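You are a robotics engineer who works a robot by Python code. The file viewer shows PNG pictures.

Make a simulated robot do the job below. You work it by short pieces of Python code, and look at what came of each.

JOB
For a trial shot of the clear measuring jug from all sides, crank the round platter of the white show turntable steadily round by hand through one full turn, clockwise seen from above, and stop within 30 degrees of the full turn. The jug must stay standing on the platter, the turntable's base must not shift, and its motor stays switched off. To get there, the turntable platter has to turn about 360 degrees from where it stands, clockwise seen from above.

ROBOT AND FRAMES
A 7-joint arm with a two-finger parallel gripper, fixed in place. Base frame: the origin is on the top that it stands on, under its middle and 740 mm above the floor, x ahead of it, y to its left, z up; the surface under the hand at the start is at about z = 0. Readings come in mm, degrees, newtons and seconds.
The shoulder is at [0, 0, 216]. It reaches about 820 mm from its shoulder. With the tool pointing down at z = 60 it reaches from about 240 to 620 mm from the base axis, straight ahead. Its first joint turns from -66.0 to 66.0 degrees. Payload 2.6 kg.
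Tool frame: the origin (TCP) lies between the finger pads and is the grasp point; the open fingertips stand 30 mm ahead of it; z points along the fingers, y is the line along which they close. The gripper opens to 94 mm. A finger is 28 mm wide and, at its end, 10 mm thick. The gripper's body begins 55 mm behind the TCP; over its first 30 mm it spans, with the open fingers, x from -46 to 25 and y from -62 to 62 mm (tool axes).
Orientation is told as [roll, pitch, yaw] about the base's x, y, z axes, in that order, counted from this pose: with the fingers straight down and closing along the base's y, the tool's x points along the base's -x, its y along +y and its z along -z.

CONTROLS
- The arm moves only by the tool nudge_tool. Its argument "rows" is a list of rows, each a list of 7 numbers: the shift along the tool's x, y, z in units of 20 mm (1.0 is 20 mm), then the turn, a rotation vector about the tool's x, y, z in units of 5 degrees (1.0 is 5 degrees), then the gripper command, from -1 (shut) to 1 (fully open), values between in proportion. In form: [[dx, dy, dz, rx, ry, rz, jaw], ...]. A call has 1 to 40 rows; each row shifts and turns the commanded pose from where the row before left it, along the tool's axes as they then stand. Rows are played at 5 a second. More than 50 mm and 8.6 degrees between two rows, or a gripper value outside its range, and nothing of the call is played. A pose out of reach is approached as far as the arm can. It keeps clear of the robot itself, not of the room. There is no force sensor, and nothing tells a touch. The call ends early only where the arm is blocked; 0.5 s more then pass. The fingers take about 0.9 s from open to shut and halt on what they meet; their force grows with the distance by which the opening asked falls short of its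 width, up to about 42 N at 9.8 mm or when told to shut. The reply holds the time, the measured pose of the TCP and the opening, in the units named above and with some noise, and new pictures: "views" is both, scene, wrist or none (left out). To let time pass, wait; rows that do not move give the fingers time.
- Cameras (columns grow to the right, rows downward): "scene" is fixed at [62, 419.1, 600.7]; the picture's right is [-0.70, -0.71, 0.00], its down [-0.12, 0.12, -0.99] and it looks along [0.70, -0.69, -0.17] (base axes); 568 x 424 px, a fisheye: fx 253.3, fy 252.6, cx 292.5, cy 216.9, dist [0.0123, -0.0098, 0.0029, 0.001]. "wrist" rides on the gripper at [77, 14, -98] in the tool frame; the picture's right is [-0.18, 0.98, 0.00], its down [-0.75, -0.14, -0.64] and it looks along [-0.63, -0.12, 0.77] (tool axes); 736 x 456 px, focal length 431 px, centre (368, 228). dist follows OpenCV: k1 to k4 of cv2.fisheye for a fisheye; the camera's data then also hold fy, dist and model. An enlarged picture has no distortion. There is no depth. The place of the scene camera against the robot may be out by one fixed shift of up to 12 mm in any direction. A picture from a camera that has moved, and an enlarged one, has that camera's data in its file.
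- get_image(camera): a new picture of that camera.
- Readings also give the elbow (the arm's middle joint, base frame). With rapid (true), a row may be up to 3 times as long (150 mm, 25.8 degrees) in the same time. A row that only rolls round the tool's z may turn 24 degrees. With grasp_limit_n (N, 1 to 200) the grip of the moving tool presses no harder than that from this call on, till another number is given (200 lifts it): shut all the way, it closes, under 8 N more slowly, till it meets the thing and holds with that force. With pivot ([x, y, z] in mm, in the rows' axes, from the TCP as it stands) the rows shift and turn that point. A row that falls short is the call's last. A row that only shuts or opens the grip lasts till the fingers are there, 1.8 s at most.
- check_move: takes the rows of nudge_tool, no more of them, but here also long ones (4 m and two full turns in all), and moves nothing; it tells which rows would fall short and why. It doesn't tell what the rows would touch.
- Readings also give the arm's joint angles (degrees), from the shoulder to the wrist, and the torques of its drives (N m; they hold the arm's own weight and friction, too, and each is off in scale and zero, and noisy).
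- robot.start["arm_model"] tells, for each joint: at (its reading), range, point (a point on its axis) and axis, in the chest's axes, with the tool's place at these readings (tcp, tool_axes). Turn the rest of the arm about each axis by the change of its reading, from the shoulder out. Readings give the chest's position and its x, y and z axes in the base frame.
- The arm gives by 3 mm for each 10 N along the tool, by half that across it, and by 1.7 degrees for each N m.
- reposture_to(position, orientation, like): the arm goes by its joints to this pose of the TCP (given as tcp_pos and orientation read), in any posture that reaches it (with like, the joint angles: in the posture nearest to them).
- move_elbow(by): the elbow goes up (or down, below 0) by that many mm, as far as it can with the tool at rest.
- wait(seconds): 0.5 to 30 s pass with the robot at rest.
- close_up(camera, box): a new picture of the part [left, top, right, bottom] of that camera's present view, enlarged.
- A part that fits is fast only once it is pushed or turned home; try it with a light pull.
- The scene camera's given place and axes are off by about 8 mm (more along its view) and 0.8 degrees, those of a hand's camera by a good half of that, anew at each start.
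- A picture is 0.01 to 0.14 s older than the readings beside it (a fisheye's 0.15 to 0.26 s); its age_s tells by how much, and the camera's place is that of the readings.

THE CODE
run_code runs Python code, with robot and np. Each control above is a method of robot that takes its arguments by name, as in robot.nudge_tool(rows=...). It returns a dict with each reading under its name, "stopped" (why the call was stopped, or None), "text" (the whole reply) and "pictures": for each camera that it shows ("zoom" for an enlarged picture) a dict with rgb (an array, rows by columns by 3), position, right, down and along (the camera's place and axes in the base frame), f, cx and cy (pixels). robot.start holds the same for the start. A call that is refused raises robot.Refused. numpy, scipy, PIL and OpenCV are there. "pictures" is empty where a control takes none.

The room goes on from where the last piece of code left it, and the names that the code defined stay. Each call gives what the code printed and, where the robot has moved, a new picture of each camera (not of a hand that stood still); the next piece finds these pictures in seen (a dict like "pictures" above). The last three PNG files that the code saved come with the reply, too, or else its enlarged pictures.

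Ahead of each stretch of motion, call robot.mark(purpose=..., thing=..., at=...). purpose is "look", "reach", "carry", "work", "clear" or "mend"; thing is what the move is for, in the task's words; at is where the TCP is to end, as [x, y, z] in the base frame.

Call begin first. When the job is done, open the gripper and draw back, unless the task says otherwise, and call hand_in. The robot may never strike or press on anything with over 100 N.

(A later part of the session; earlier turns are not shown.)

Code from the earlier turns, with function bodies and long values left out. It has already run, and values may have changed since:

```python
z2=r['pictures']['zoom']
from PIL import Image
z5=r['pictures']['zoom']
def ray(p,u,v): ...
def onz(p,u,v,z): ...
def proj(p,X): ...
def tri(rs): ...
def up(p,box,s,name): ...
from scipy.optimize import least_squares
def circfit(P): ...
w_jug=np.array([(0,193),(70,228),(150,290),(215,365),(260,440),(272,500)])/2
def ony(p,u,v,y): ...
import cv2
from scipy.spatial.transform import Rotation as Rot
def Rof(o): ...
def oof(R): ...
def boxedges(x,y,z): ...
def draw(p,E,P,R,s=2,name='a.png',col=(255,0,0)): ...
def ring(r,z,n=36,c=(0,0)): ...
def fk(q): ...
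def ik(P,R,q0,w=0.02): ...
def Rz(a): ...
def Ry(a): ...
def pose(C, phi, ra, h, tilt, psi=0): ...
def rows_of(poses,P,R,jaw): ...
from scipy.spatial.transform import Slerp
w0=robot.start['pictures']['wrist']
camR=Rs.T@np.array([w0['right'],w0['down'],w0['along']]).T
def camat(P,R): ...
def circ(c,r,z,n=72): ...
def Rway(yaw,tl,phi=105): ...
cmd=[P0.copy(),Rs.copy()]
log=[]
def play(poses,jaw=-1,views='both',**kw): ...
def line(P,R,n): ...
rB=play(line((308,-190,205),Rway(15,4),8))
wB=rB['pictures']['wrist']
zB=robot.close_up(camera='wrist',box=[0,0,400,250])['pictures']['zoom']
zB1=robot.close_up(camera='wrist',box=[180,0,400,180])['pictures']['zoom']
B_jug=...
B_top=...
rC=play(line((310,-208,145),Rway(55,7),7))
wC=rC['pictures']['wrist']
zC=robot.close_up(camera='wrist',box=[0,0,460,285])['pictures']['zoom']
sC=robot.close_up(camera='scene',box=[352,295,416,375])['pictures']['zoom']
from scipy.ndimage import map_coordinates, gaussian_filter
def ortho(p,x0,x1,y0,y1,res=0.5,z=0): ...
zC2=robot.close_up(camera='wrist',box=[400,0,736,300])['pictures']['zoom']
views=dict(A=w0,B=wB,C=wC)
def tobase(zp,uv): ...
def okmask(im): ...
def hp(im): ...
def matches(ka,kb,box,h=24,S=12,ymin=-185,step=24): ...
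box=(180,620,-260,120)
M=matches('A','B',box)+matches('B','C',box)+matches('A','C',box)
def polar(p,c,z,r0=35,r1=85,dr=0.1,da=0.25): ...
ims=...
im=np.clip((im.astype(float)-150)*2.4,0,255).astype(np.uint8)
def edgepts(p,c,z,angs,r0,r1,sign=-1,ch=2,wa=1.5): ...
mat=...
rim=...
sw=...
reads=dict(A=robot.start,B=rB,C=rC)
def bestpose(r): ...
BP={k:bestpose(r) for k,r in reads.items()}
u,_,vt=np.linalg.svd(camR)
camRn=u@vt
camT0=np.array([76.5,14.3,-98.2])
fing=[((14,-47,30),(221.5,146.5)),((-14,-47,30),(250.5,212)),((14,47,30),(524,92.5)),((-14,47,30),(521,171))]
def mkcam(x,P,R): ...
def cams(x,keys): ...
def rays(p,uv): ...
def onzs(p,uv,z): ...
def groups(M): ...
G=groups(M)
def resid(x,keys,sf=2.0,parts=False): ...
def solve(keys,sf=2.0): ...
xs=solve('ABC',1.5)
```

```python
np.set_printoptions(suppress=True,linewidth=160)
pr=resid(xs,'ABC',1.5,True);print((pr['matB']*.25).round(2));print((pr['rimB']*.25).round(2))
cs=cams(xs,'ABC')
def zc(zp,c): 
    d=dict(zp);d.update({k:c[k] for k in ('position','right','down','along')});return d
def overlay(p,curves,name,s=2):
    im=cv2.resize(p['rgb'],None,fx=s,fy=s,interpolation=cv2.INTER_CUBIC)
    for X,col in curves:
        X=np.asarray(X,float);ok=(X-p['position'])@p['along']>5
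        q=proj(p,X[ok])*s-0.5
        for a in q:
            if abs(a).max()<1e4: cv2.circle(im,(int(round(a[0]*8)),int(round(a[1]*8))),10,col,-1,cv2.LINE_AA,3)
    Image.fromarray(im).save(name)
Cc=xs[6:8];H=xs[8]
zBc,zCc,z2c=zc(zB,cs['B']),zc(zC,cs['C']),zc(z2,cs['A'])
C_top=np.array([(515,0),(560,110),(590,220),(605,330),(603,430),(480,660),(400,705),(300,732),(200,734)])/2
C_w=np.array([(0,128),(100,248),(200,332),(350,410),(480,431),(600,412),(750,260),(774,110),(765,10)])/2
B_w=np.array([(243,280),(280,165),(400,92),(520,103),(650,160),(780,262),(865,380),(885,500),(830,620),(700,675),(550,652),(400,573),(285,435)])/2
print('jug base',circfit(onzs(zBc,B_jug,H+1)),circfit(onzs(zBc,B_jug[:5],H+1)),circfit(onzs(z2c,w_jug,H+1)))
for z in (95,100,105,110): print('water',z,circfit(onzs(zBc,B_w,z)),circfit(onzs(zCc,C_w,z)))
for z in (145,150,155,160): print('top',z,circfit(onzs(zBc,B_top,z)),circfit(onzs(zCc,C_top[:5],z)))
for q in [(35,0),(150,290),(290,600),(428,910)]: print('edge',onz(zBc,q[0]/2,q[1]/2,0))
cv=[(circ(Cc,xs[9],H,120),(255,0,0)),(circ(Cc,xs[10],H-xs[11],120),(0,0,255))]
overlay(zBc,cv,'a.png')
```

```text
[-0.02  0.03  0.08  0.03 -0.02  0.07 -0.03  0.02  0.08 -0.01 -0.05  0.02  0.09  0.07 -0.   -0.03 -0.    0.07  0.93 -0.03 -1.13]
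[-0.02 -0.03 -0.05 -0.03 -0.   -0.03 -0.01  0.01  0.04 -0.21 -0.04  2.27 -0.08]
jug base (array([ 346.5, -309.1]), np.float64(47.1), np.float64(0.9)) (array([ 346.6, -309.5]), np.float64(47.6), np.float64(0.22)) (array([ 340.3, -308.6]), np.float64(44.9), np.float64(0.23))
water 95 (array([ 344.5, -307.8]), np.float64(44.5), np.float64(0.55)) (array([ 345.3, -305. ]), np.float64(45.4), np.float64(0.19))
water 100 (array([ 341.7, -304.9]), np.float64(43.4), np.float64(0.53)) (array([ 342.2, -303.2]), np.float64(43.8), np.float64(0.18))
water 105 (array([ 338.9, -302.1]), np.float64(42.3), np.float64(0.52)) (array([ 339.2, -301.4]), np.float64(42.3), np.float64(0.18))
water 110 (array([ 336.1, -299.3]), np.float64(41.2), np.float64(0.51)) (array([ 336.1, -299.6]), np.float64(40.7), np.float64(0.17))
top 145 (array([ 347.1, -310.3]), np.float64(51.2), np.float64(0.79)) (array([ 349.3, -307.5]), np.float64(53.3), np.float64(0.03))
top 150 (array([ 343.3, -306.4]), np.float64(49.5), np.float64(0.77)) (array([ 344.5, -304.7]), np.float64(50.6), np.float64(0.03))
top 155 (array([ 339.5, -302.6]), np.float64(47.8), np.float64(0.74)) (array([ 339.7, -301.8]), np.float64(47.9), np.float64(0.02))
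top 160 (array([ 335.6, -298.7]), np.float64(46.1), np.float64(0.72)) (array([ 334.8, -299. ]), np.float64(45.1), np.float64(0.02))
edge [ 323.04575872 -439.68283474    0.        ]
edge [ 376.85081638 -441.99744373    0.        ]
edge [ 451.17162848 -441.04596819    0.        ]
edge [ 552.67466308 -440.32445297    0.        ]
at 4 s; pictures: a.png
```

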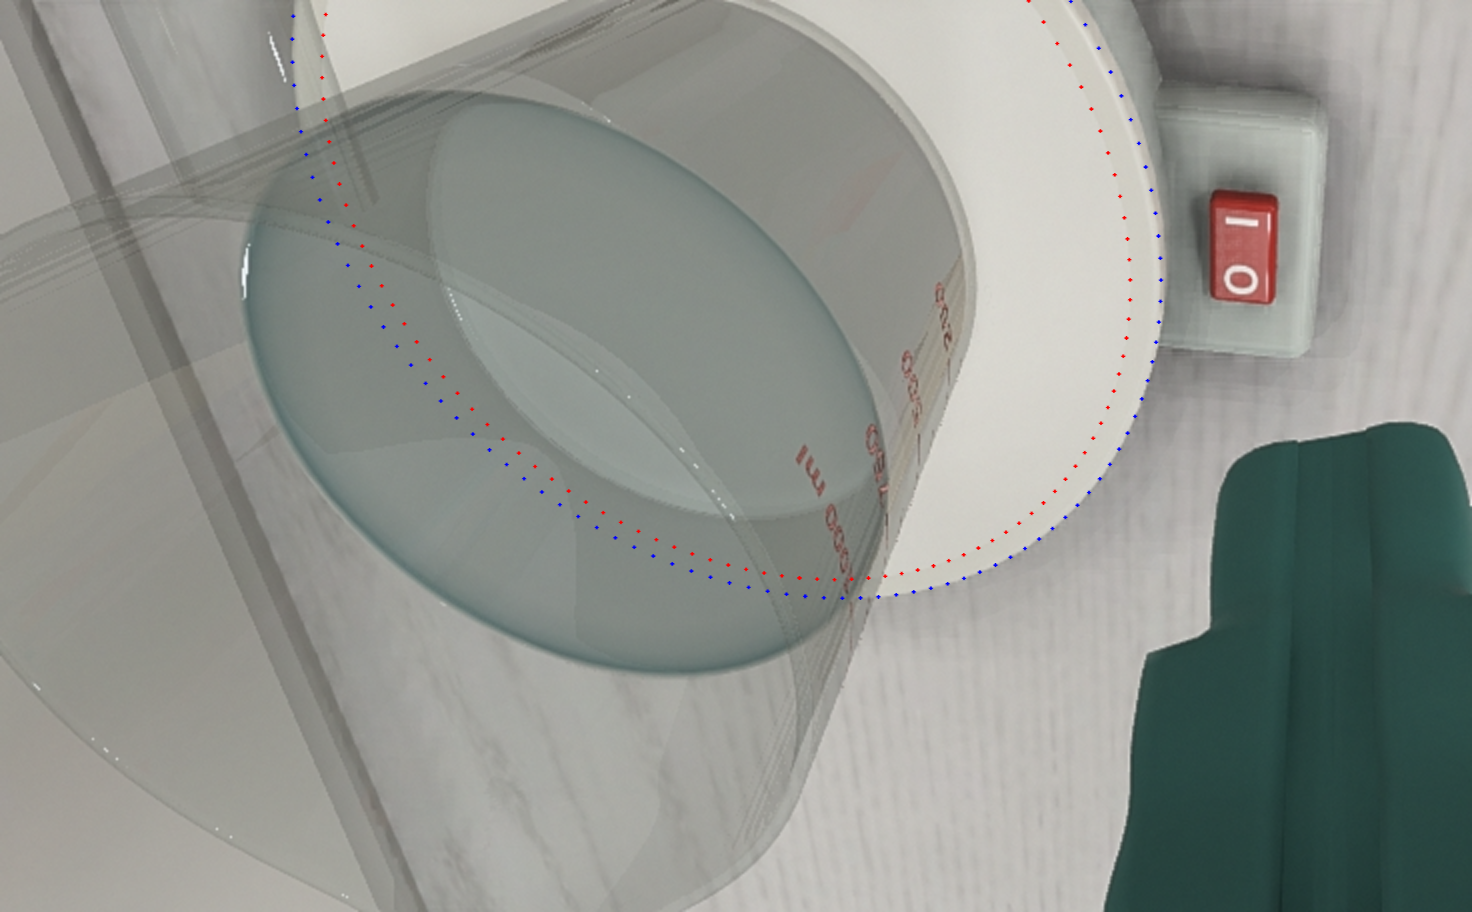

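```python
Cc=np.array([339.4,-302.4]);H=38.3
def boxpts(x,y,z,d=3):
    g=[np.linspace(a,b,max(2,int((b-a)/d)+1)) for a,b in (x,y,z)]
    return np.stack(np.meshgrid(*g),-1).reshape(-1,3)
def cyl(r,z0,z1):
    t=np.linspace(0,2*np.pi,48);return np.vstack([np.c_[r*np.cos(t),r*np.sin(t),np.full(48,z)] for z in np.linspace(z0,z1,8)])
cb=boxpts((-15,15),(-15,15),(-28,2))@camRn.T+np.array([76,13,-96])
hand=dict(fing=np.vstack([boxpts((-14,14),(-11,11),(0,30)),boxpts((-17,17),(-18,18),(-55,5))]),body=boxpts((-25,25),(-54,54),(-105,-55)),motor=boxpts((-46,-25),(-22,22),(-112,-65)),cam=cb,ringf=cyl(37,-135,-105),wrist=cyl(38,-225,-170))
t=np.radians(np.arange(0,360,3))
jug=np.vstack([np.c_[Cc[0]+(42+6*s+12*s**4*np.exp(-((t+np.pi-0.07)%(2*np.pi)-np.pi)**2/0.12))*np.cos(t),Cc[1]+(42+6*s+12*s**4*np.exp(-((t+np.pi-0.07)%(2*np.pi)-np.pi)**2/0.12))*np.sin(t),np.full_like(t,H+117*s)] for s in np.linspace(0,1,50)]+[boxpts((Cc[0]-85,Cc[0]-45),(Cc[1]-14,Cc[1]+14),(55,150))])
from scipy.spatial import cKDTree
JT=cKDTree(jug)
def clear(ps,T=None):
    T=T or JT
    return {k:round(min(T.query(p+v@r.T)[0].min() for p,r in ps),1) for k,v in hand.items()}
TL,RA,PH=5.5,73,100
pD,rD_=pose(Cc,PH,RA,H+9,TL)
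def bez(P1,P2,R2,n,rp=1.0):
    s=np.linspace(0,1,n+1)[1:]; s=0.5*s+0.5*(3*s**2-2*s**3)
    sl=Slerp([0,1],Rot.from_matrix([cmd[1],R2]))
    return [((1-a)**2*cmd[0]+2*a*(1-a)*np.array(P1)+a*a*np.array(P2),sl(min(1,1-(1-min(a,1))**rp)).as_matrix()) for a in s]
apD=bez((320,-215,100),pD,rD_,10,1.25)
print(pD,clear(apD),max(np.linalg.norm(r[3:6])*5 for r in rows_of(apD,*cmd,-1)))
print('at contact',clear([pose(Cc,PH,RA,H-2,TL)]))
circle=[pose(Cc,a,RA,H-2,TL) for a in np.linspace(PH,PH-360,73)]
print({k:round(min((p+v@r.T)[:,1].min() for p,r in circle),1) for k,v in hand.items()})
for ext in (360,380):
    print(ext,robot.check_move(rows=rows_of(apD[1::2]+[pose(Cc,a,RA,H-2,TL) for a in np.linspace(PH,PH-ext,35)],*cmd,-1))['text'])
```

```text
[ 326.22437982 -227.67734482   77.16188595] {'fing': np.float64(14.7), 'body': np.float64(9.4), 'motor': np.float64(59.7), 'cam': np.float64(23.2), 'ringf': np.float64(29.9), 'wrist': np.float64(94.9)} 6.0443939036803185
at contact {'fing': np.float64(15.3), 'body': np.float64(9.9), 'motor': np.float64(60.3), 'cam': np.float64(17.8), 'ringf': np.float64(19.0), 'wrist': np.float64(84.0)}
{'fing': np.float64(-402.1), 'body': np.float64(-425.7), 'motor': np.float64(-436.6), 'cam': np.float64(-339.0), 'ringf': np.float64(-428.0), 'wrist': np.float64(-437.6)}
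360 every row is in reach
380 every row is in reach
at 4 s; pictures: scene, wrist
```

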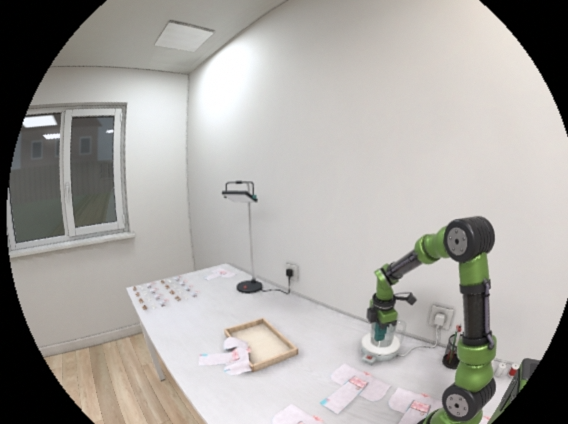

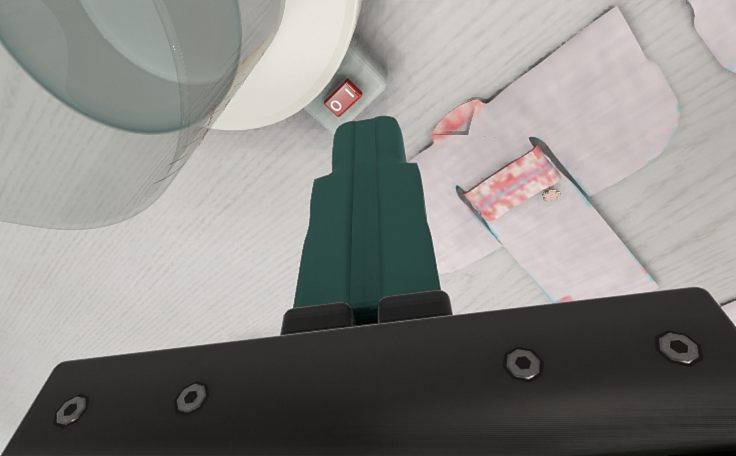

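```python
TL,RA,PH=5.0,72.5,100
pD,rD_=pose(Cc,PH,RA,H+7,TL)
apD=bez((320,-215,100),pD,rD_,10,1.25)
print(clear(apD))
rD=play(apD)
print('fk',fk(rD['joint angles'])[0].round(2))
wD=rD['pictures']['wrist']
zD=robot.close_up(camera='wrist',box=[170,0,570,250])['pictures']['zoom']
sD=robot.close_up(camera='scene',box=[352,300,416,375])['pictures']['zoom']
reads['D']=rD;BP['D']=bestpose(rD);print(BP['D'][0],oof(BP['D'][1]))
cD=mkcam(xs,*BP['D'])
overlay(zc(zD,cD),cv,'a.png');up(sD,(0,0,568,568),2,'c.png')
```

```text
{'fing': np.float64(14.1), 'body': np.float64(8.3), 'motor': np.float64(58.5), 'cam': np.float64(21.6), 'ringf': np.float64(27.6), 'wrist': np.float64(92.6)}
time: 6.1
tcp_pos: [324.7, -229.2, 74.1]
orientation: [0.0, 4.9, 100.2]
grip_width: 0.0
joint angles: [33.2, 25.1, -0.1, 112.7, -17.3, 45.3, -141.1]
joint torques: [0.18, -9.03, 0.59, -3.86, 0.01, 0.02, 0.01]
elbow: [130.6, -86.7, 485.9]
joints allow a turn about the tool's z of: [360.0, -50.0]
chest position: [0.5, -0.6, 216.4]
chest axes: [[1.0, 0.0, 0.0], [0.0, 1.0, 0.0], [0.0, 0.0, 1.0]]
cmd [ 326.4 -228.4   75.2] [ -0.   5. 100.] stopped None
fk [ 325.37 -228.18   75.19]
[ 325.45226239 -228.84467065   75.29112342] [  0.01929886   4.81534165 100.21670524]
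at 6 s; pictures: scene, wrist, a.png, c.png
```

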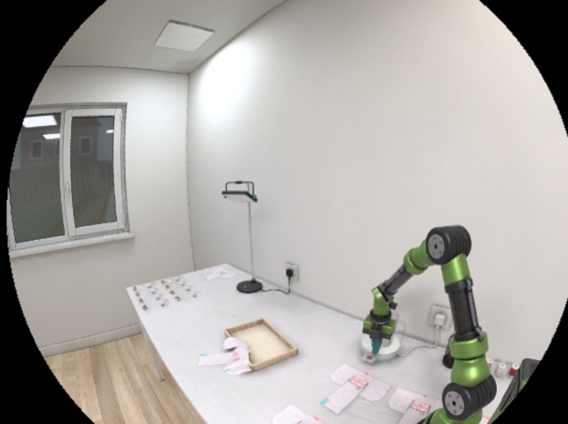

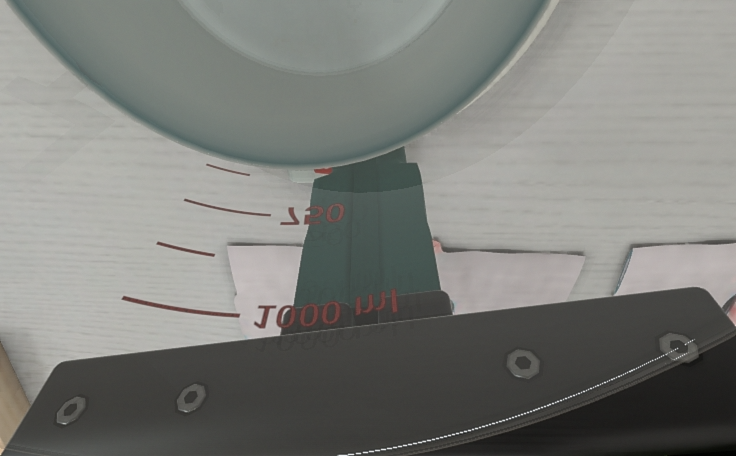

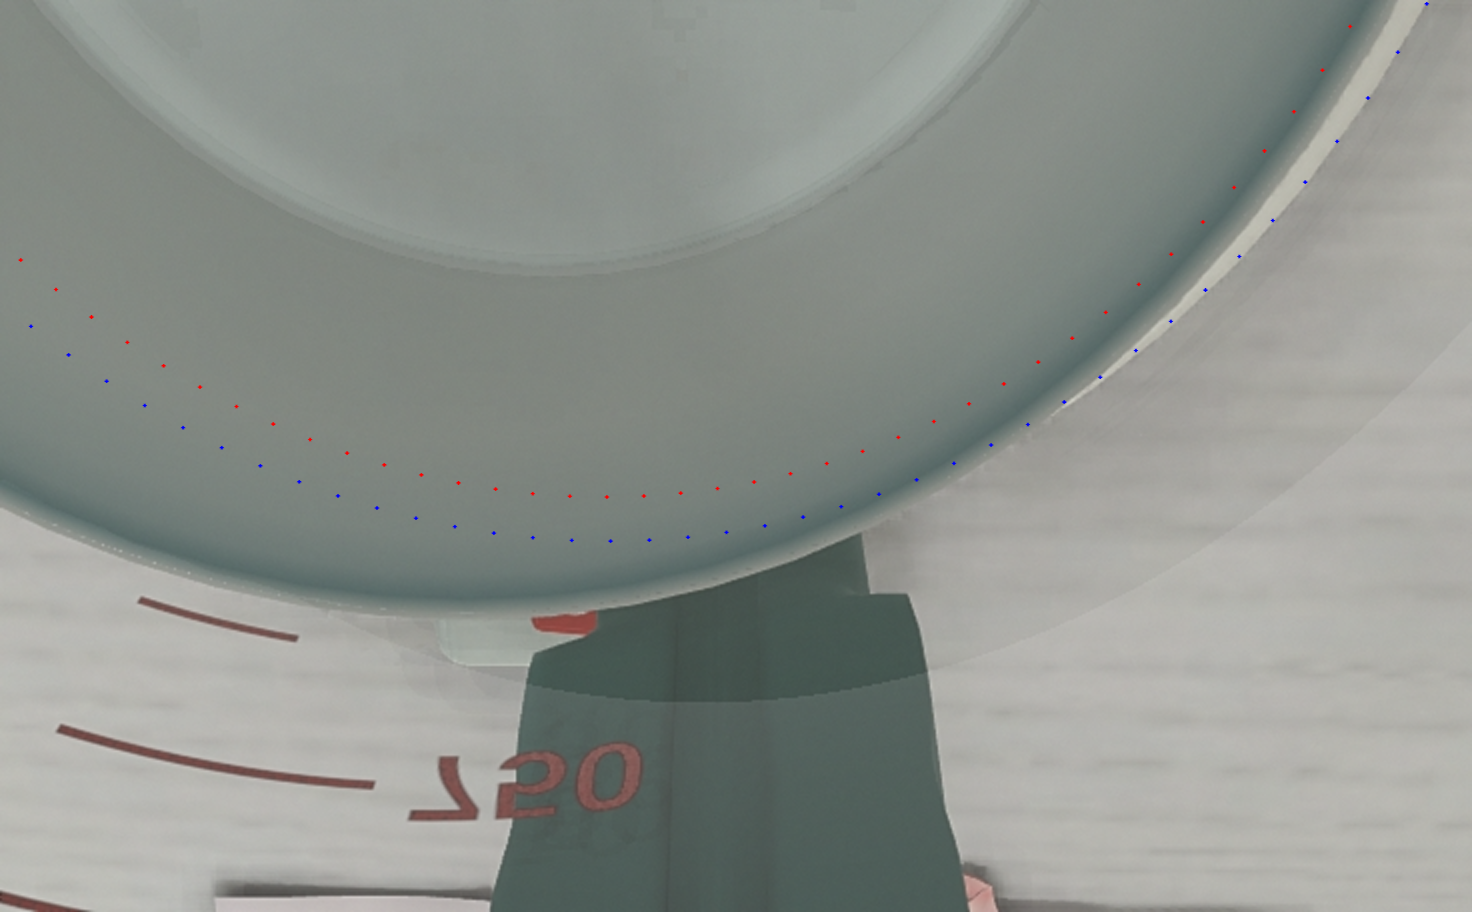

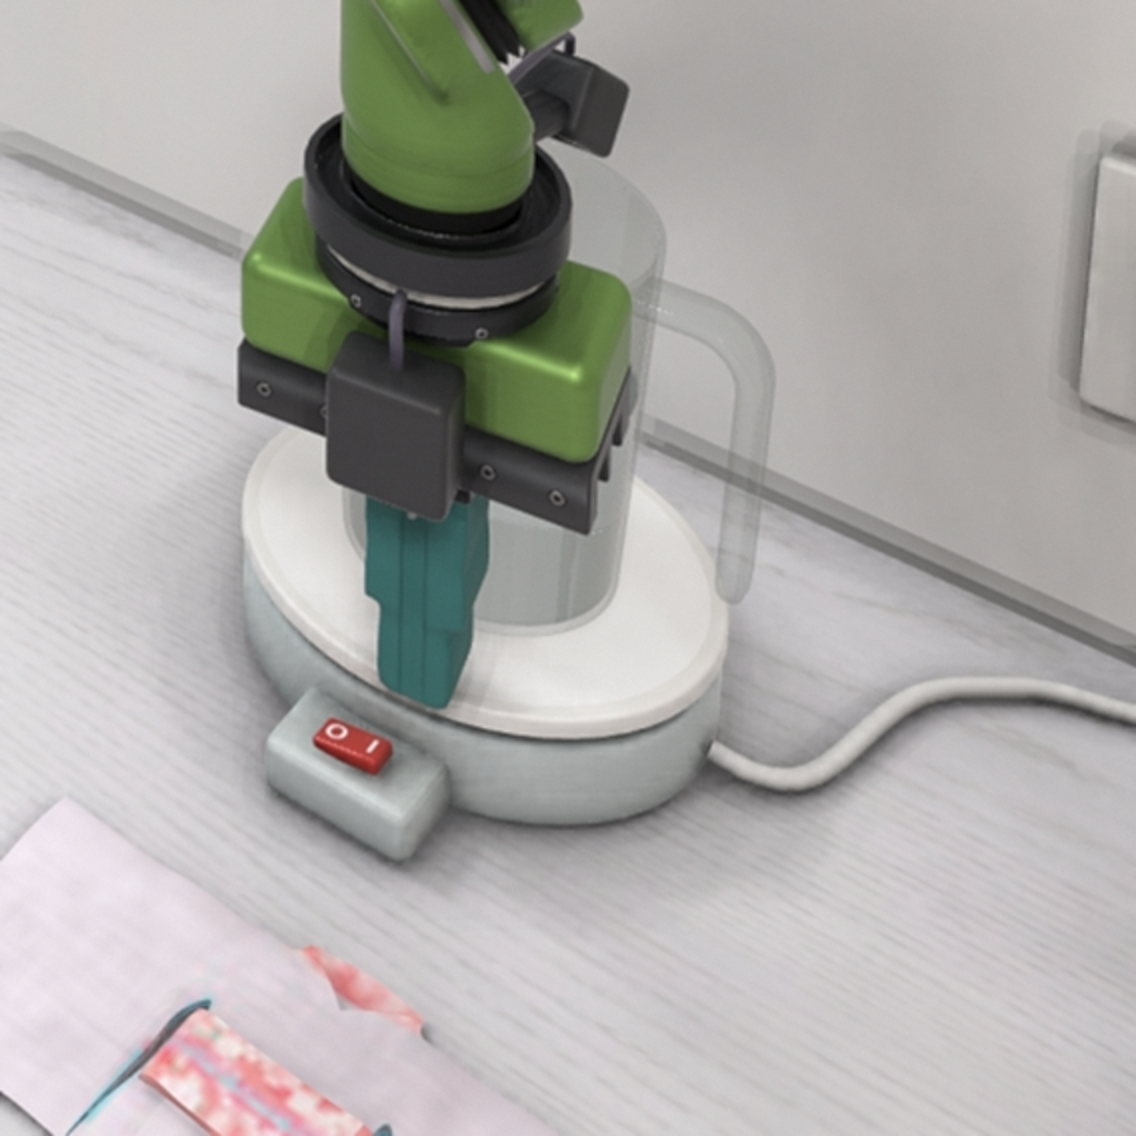

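```python
views['D']=wD
rim['D']=tobase(zD,edgepts(zc(zD,cD),Cc,H-1.2,np.arange(132,152,3),70.3,74,wa=0.7))
rim['B']=np.delete(rim['B'],11,0);mat['B']=np.delete(mat['B'],[18,20],0)
box=(150,620,-260,120)
Mn=matches('C','D',box,S=14)+matches('B','D',box,S=14)+matches('A','D',box,S=16)
for pr in ('CD','BD','AD'):
    m=[x for x in Mn if x[0]+x[1]==pr];print(pr,len(m),[(x[4][:2].tolist(),x[5].round(1).tolist()) for x in m[::max(1,len(m)//6)]])
G=groups(M+Mn)
xs=solve('ABCD',2.0)
cs=cams(xs,'ABCD');zDc=zc(zD,cs['D']);zBc=zc(zB,cs['B']);zCc=zc(zC,cs['C'])
D_w=np.array([(8,5),(60,80),(130,128),(200,156),(280,168),(360,161),(440,128),(500,80),(540,20)])
for z in (103,105,107):print(z,circfit(onzs(zBc,B_w,z)),circfit(onzs(zCc,C_w,z)),circfit(onzs(cs['D'],D_w,z)))
```

```text
CD 21 [([457.0, -229.0], [5.4, 0.9]), ([469.0, -217.0], [4.6, 1.1]), ([457.0, -205.0], [5.4, 1.4]), ([457.0, -193.0], [5.5, 1.6]), ([469.0, -181.0], [6.0, 1.8]), ([493.0, -169.0], [-4.7, 2.7]), ([253.0, -145.0], [0.6, 3.4])]
BD 3 [([397.0, -145.0], [5.5, 5.6]), ([397.0, -133.0], [5.4, 1.1]), ([409.0, -133.0], [5.3, 0.7])]
AD 31 [([386.0, -156.0], [4.5, 0.5]), ([494.0, -156.0], [7.2, -2.0]), ([494.0, -144.0], [7.3, -1.8]), ([482.0, -132.0], [6.8, -1.6]), ([506.0, -120.0], [7.5, -1.5]), ([458.0, -96.0], [6.5, -1.1]), ([518.0, -96.0], [7.6, -1.1])]
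mount [-2.23 -2.94  4.8  -0.54  0.21  0.21] [0.61 0.43 1.04 0.05 0.1  0.13]
cx cy h rm rr dh zt [ 339.81 -301.43   37.99   66.14   71.17    1.16   -0.51] [0.5  0.55 0.79 0.24 0.27 0.24 0.8 ]
sw [ 345.  -218.2   21.   333.9 -218.2   23. ] open 0.81
[[-0.11 -0.57  0.02 -0.05  0.01  0.03]
 [ 0.09  0.45  0.27  0.03  0.    0.06]
 [ 0.18  0.21  0.07  0.07 -0.01 -0.08]
 [-0.15 -0.18 -0.36 -0.03 -0.01 -0.02]]
{'ABk': 0.48, 'ABw': 0.08, 'BCk': 0.35, 'BCw': 0.25, 'ACk': 0.48, 'ACw': 0.3, 'CDw': 6.57, 'CDk': 0.67, 'BDk': 2.08, 'ADk': 1.11, 'ADw': 3.32, 'matA': 0.17, 'rimA': 0.25, 'matB': 0.19, 'rimB': 0.2, 'matC': 0.24, 'rimC': 0.24, 'rimD': 0.18, 'swO': 0.44, 'swI': 0.23, 'fing': 0.38, 'prior': 0.79}
103 (array([ 340.2, -302. ]), np.float64(42.5), np.float64(0.52)) (array([ 340.5, -300.8]), np.float64(42.4), np.float64(0.18)) (array([ 340.8, -301.7]), np.float64(44.1), np.float64(0.8))
105 (array([ 339.1, -300.8]), np.float64(42.0), np.float64(0.52)) (array([ 339.3, -300.1]), np.float64(41.8), np.float64(0.18)) (array([ 340.3, -301.5]), np.float64(42.9), np.float64(0.78))
107 (array([ 338. , -299.7]), np.float64(41.6), np.float64(0.51)) (array([ 338.1, -299.4]), np.float64(41.2), np.float64(0.17)) (array([ 339.9, -301.4]), np.float64(41.6), np.float64(0.75))
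at 6 s; pictures: none, as the robot has not moved
```

```python
def good(m):
    a,b=m[:2];return np.linalg.norm(onzs(cs[a],m[2],xs[12])-onzs(cs[b],m[3],xs[12]))<1.5
Mn2=[m for m in Mn if good(m)];print(len(Mn),len(Mn2))
G=groups(M+Mn2)
xs=solve('ABCD',2.0)
for c_,r_,rr in log: print((bestpose(rr)[0]-c_).round(2),(fk(rr['joint angles'])[0]-c_).round(2))
def jacz(q):
    q=np.array(q,float);p0=fk(q)[0]
    return np.array([(fk(q+np.eye(7)[i]*0.01)[0]-p0)/np.radians(0.01)/1000 for i in range(7)])
print(jacz(rD['joint angles']).round(3))
```

```text
55 46
mount [-2.07 -2.83  4.61 -0.56  0.18  0.26] [0.62 0.43 1.06 0.06 0.1  0.13]
cx cy h rm rr dh zt [ 339.69 -301.56   37.91   66.2    71.23    1.15   -0.53] [0.48 0.56 0.79 0.24 0.27 0.25 0.8 ]
sw [ 345.  -218.3   21.   333.9 -218.2   22.9] open 0.9
[[-0.05 -0.51  0.06 -0.04  0.    0.02]
 [ 0.06  0.42  0.26  0.03  0.01  0.05]
 [ 0.13  0.2   0.06  0.05 -0.02 -0.09]
 [-0.13 -0.17 -0.44 -0.03 -0.01 -0.01]]
{'ABk': 0.48, 'ABw': 0.08, 'BCk': 0.35, 'BCw': 0.23, 'ACk': 0.46, 'ACw': 0.26, 'CDw': 0.99, 'CDk': 1.02, 'BDk': 1.78, 'ADw': 0.52, 'ADk': 1.18, 'matA': 0.19, 'rimA': 0.26, 'matB': 0.19, 'rimB': 0.2, 'matC': 0.23, 'rimC': 0.25, 'rimD': 0.2, 'swO': 0.46, 'swI': 0.21, 'fing': 0.39, 'prior': 0.77}
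[-0.34 -0.62 -1.45] [-0.62 -0.26 -1.21]
[ 0.5  -0.24 -1.14] [ 0.34  0.15 -0.93]
[-0.9  -0.42  0.11] [-0.99  0.25  0.  ]
[[-0.228 -0.325  0.   ]
 [-0.118  0.077 -0.397]
 [ 0.239  0.345 -0.005]
 [-0.343  0.225 -0.241]
 [ 0.061  0.11  -0.008]
 [-0.131  0.113 -0.011]
 [-0.    -0.     0.   ]]
at 6 s; pictures: none, as the robot has not moved
```

```python
Cc=np.array([339.9,-301.6]);hh=36.4
pE,rE_=pose(Cc,PH,RA,hh,TL)
robot.mark(purpose='reach',thing='turntable platter',at=[float(v) for v in pE.round(1)])
rE=play(line(pE,rE_,4))
print('fk',fk(rE['joint angles'])[0].round(2),bestpose(rE)[0].round(2))
dt=np.array(rE['joint torques'])-rD['joint torques'];print('dtau',dt,'F',np.linalg.lstsq(jacz(rE['joint angles']),-dt,rcond=None)[0].round(1))
sE=robot.close_up(camera='scene',box=[352,300,416,375])['pictures']['zoom'];up(sE,(0,0,568,568),2,'c.png')
```

```text
time: 7.1
tcp_pos: [326.1, -228.0, 68.3]
orientation: [-0.2, 4.9, 100.0]
grip_width: 0.0
joint angles: [33.1, 26.0, -0.1, 112.8, -17.0, 44.0, -140.3]
joint torques: [1.17, -6.63, -0.19, -2.44, -0.16, -0.39, 0.0]
elbow: [138.3, -88.7, 481.7]
joints allow a turn about the tool's z of: [360.0, -50.0]
chest position: [0.5, -0.6, 216.4]
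chest axes: [[1.0, 0.0, 0.0001], [0.0, 1.0, 0.0], [-0.0001, 0.0, 1.0]]
cmd [ 326.9 -227.6   66.3] [ -0.   5. 100.] stopped None
fk [ 326.56 -227.95   68.75] [ 326.56 -228.41   68.41]
dtau [ 0.99  2.4  -0.78  1.42 -0.17 -0.41 -0.01] F [0.6 2.2 6.5]
at 7 s; pictures: scene, wrist, c.png
```

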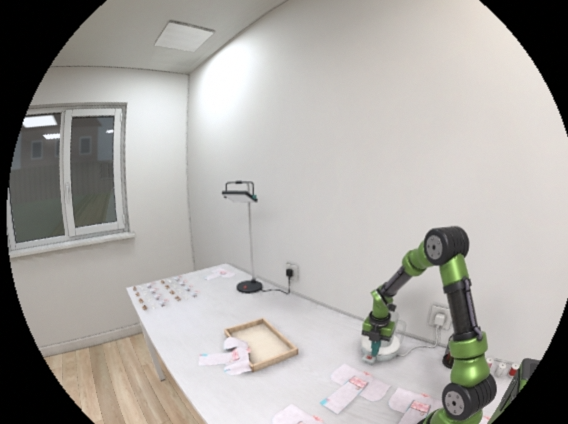

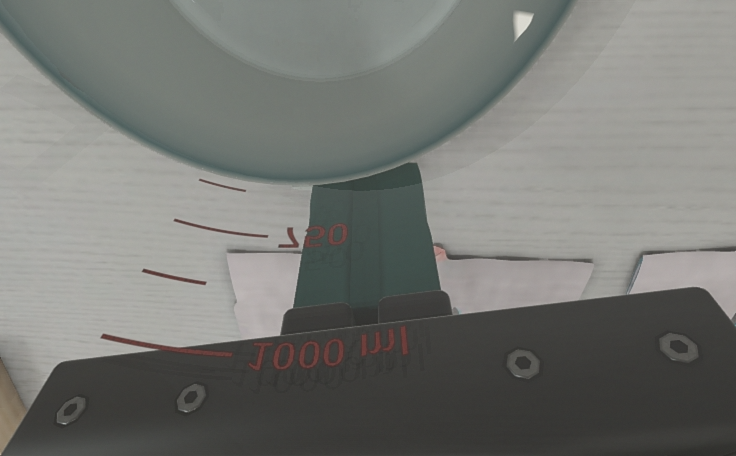

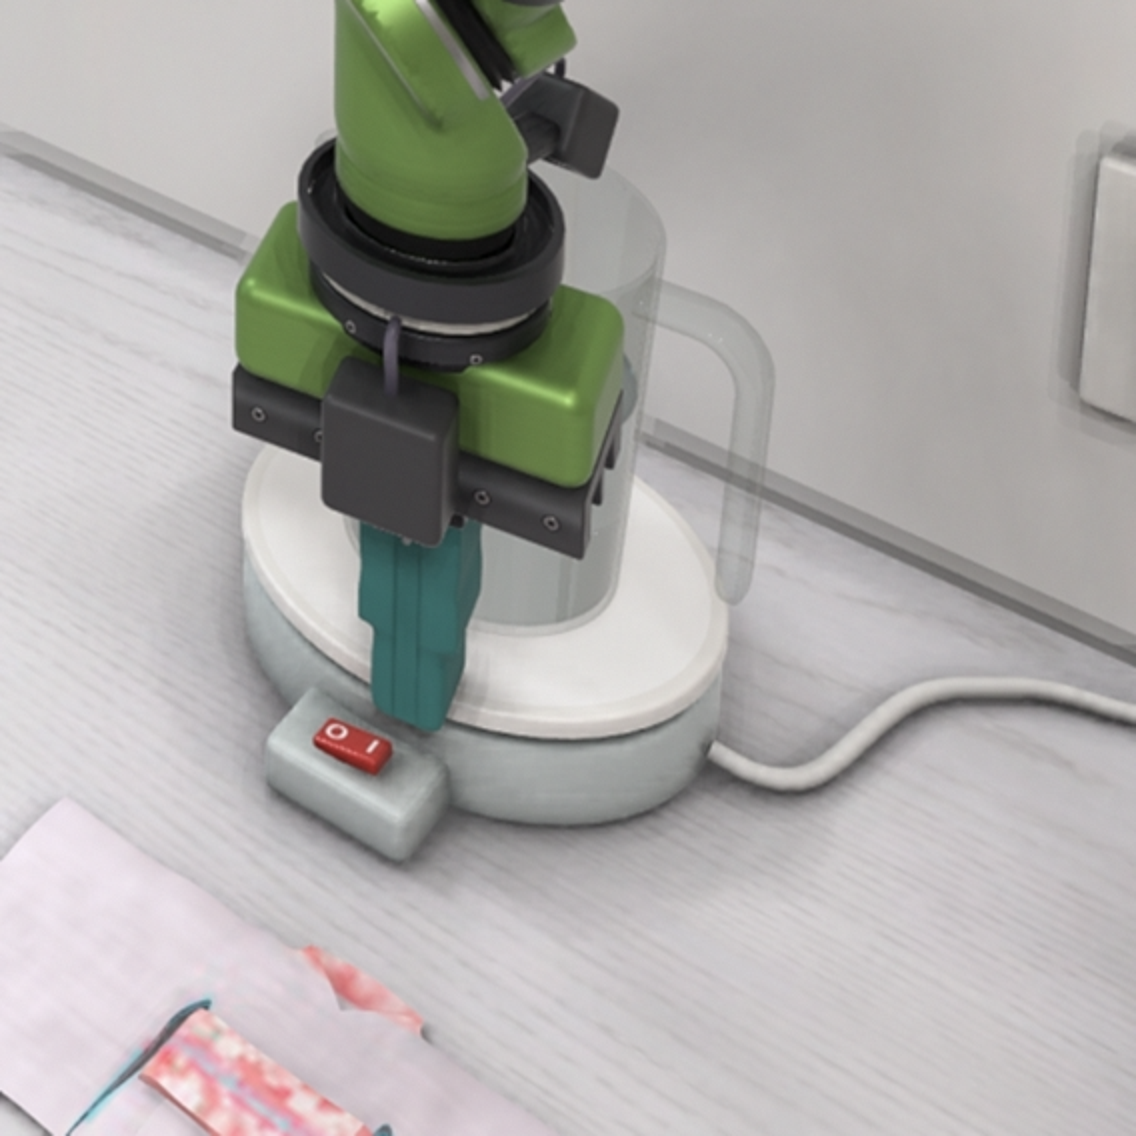

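```python
angs=PH-np.cumsum([3,6,8,8,8,7])
ps=[pose(Cc,a,RA,hh,TL) for a in angs]
robot.mark(purpose='work',thing='turntable platter',at=[float(v) for v in ps[-1][0].round(1)])
rF=play(ps)
print('fk',fk(rF['joint angles'])[0].round(2),(bestpose(rF)[0]-cmd[0]).round(2))
sF=robot.close_up(camera='scene',box=[352,300,416,375])['pictures']['zoom'];up(sF,(0,0,568,568),2,'c.png')
a=rE['pictures']['wrist']['rgb'];b=rF['pictures']['wrist']['rgb']
Image.fromarray(((a.astype(int)+b)//2).astype(np.uint8)).resize((1472,912)).save('a.png')
```

```text
time: 8.7
tcp_pos: [377.8, -237.5, 68.4]
orientation: [-0.1, 5.1, 60.1]
grip_width: 0.0
joint angles: [22.8, 34.8, -9.2, 97.9, -14.5, 55.4, -105.4]
joint torques: [-0.26, -7.72, -0.45, -2.22, -0.03, -0.09, 0.09]
elbow: [178.4, -82.1, 454.8]
joints allow a turn about the tool's z of: [360.0, -90.0]
chest position: [0.5, -0.6, 216.4]
chest axes: [[1.0, 0.0, 0.0001], [0.0, 1.0, 0.0], [-0.0001, 0.0, 1.0]]
cmd [ 377.5 -236.5   66.3] [-0.  5. 60.] stopped None
fk [ 378.83 -237.07   68.69] [ 1.08 -0.89  2.22]
at 9 s; pictures: scene, wrist, c.png, a.png
```

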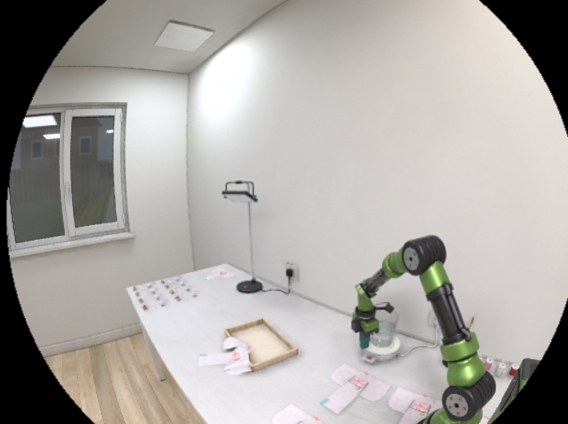

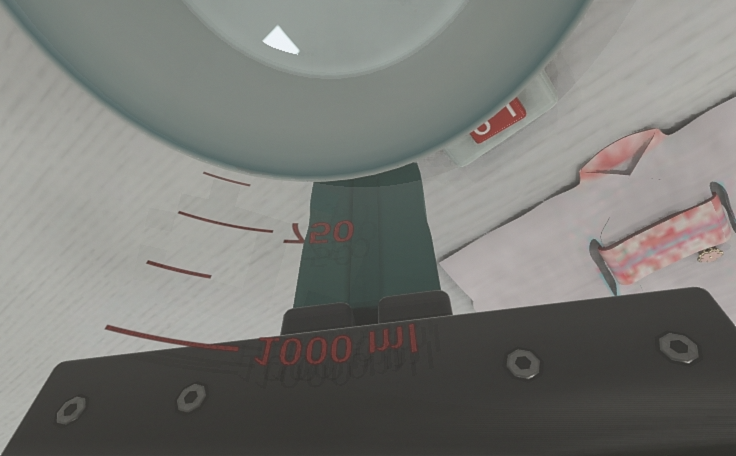

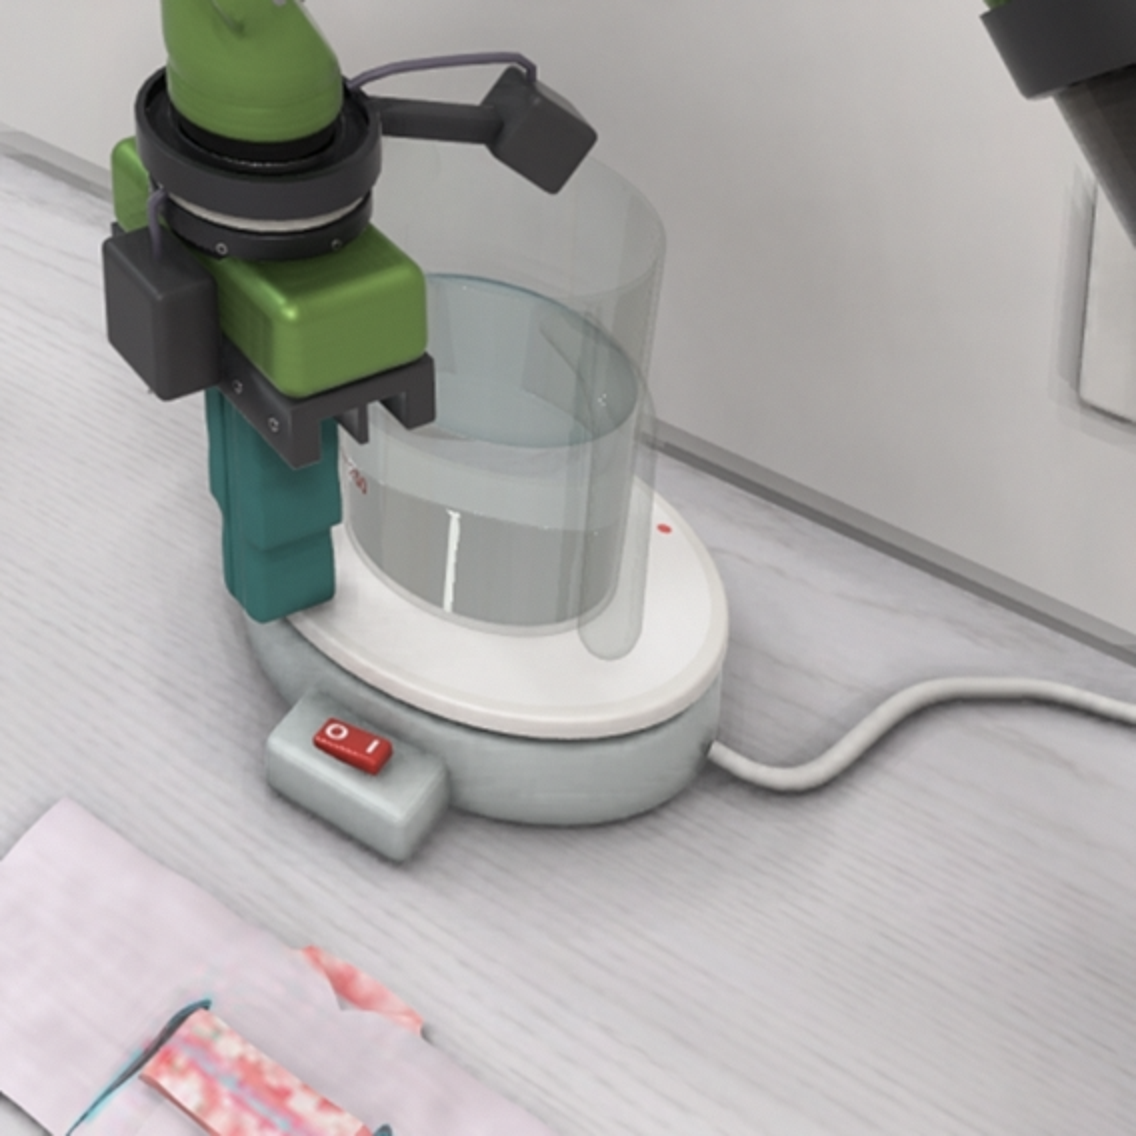

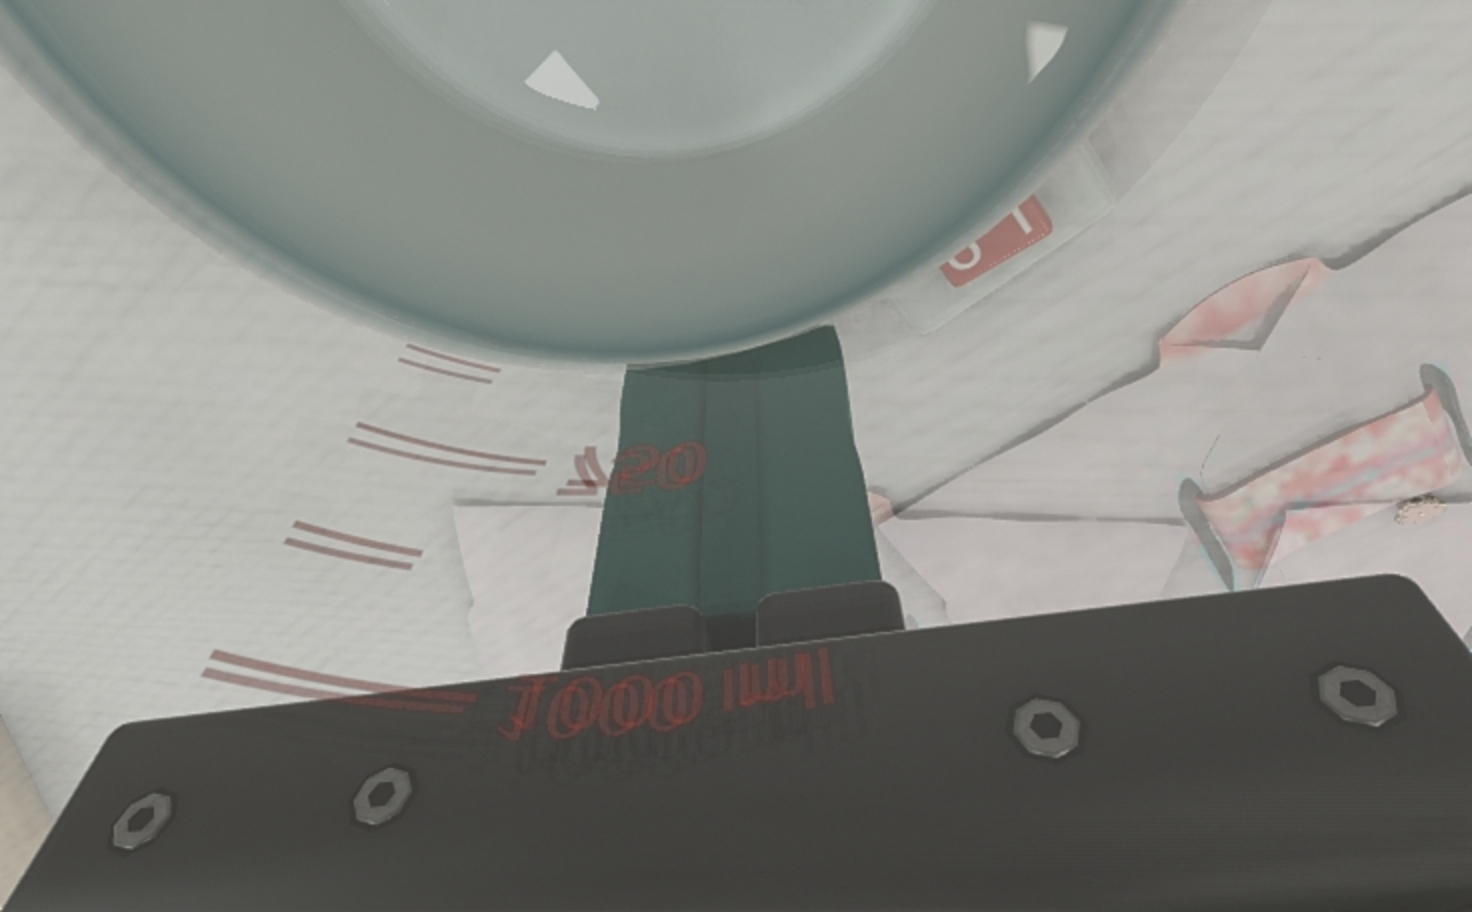

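```python
marks={'E':[(101.5,336.5),(231.5,354.5),(142.5,270),(206,283.5),(174,220),(268,236.5)],'F':[(105.5,327),(238,349),(146.5,262),(211,276.5),(178.5,212.5),(273,231.5)]}
for k,r in (('E',rE),('F',rF)):
    P,R=bestpose(r);c=mkcam(xs,P,R)
    pts=edgepts(dict(c,rgb=r['pictures']['wrist']['rgb']),(339.7,-301.5),105,np.arange(-45,50,5)+(100 if k=='E' else 60),40,46,sign=1,ch=0,wa=1)
    W=onzs(c,pts,105);print(k,circfit(W),(np.linalg.norm(W[:,:2]-[339.7,-301.5],axis=1)).round(1))
    X=onzs(c,marks[k][1],135)[0];print('  mark az',np.degrees(np.arctan2(X[1]+301.5,X[0]-339.7)).round(1))
st=np.r_[4,7.4,np.full(36,8.25),7.4,4.2];print(st.sum())
ps=[pose(Cc,a,RA,hh,TL) for a in 60-np.cumsum(st)]
print(robot.check_move(rows=rows_of(ps,*cmd,-1))['text'])
```

```text
E (array([ 340.4, -301.2]), np.float64(42.1), np.float64(0.81)) [41.9 42.1 42.1 44.6 44.6 42.2 41.8 41.8 41.6 41.6 41.6 41.6 41.6 42.  42.1 42.  42.  42.1 42. ]
  mark az 85.0
F (array([ 340.2, -300.9]), np.float64(41.8), np.float64(0.6)) [42.  42.1 42.2 44.9 42.3 42.2 42.4 42.6 42.2 42.2 42.3 42.3 42.4 42.4 42.5 42.5 42.5 42.4 42.4]
  mark az 44.0
320.0
every row is in reach
at 9 s; pictures: scene, wrist
```

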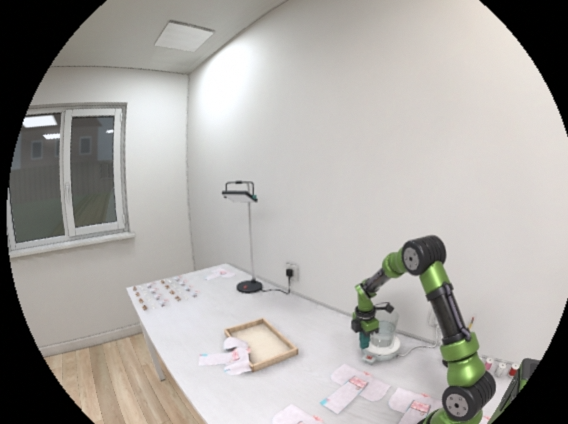

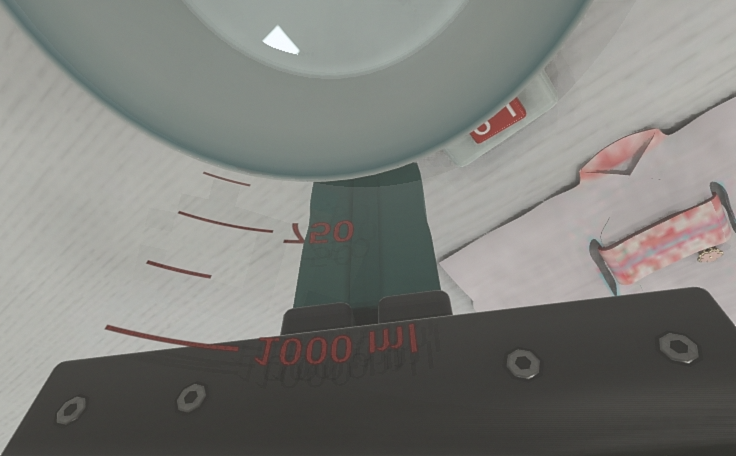

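```python
robot.mark(purpose='work',thing='turntable platter',at=[float(v) for v in ps[-1][0].round(1)])
rG=play(ps)
print('fk',fk(rG['joint angles'])[0].round(2),(bestpose(rG)[0]-cmd[0]).round(2))
sG=robot.close_up(camera='scene',box=[352,300,416,375])['pictures']['zoom'];up(sG,(0,0,568,568),2,'c.png')
a=rE['pictures']['wrist']['rgb'];b=rG['pictures']['wrist']['rgb']
Image.fromarray(((a.astype(int)+b)//2).astype(np.uint8)).resize((1472,912)).save('a.png')
```

```text
time: 17.1
tcp_pos: [327.1, -227.0, 67.6]
orientation: [0.1, 5.0, 100.0]
grip_width: 0.0
joint angles: [-24.1, 71.2, -86.5, 112.7, 48.0, 89.2, 147.0]
joint torques: [0.85, -5.06, -2.44, -0.61, 0.29, -0.74, 0.05]
elbow: [281.4, 94.1, 313.6]
joints allow a turn about the tool's z of: [70.0, -360.0]
chest position: [0.5, -0.6, 216.4]
chest axes: [[1.0, 0.0, 0.0001], [0.0, 1.0, -0.0001], [-0.0001, 0.0001, 1.0]]
cmd [ 326.9 -227.6   66.3] [  0.   5. 100.] stopped None
fk [ 327.38 -226.44   68.12] [0.46 0.8  2.09]
at 17 s; pictures: scene, wrist, c.png, a.png
```

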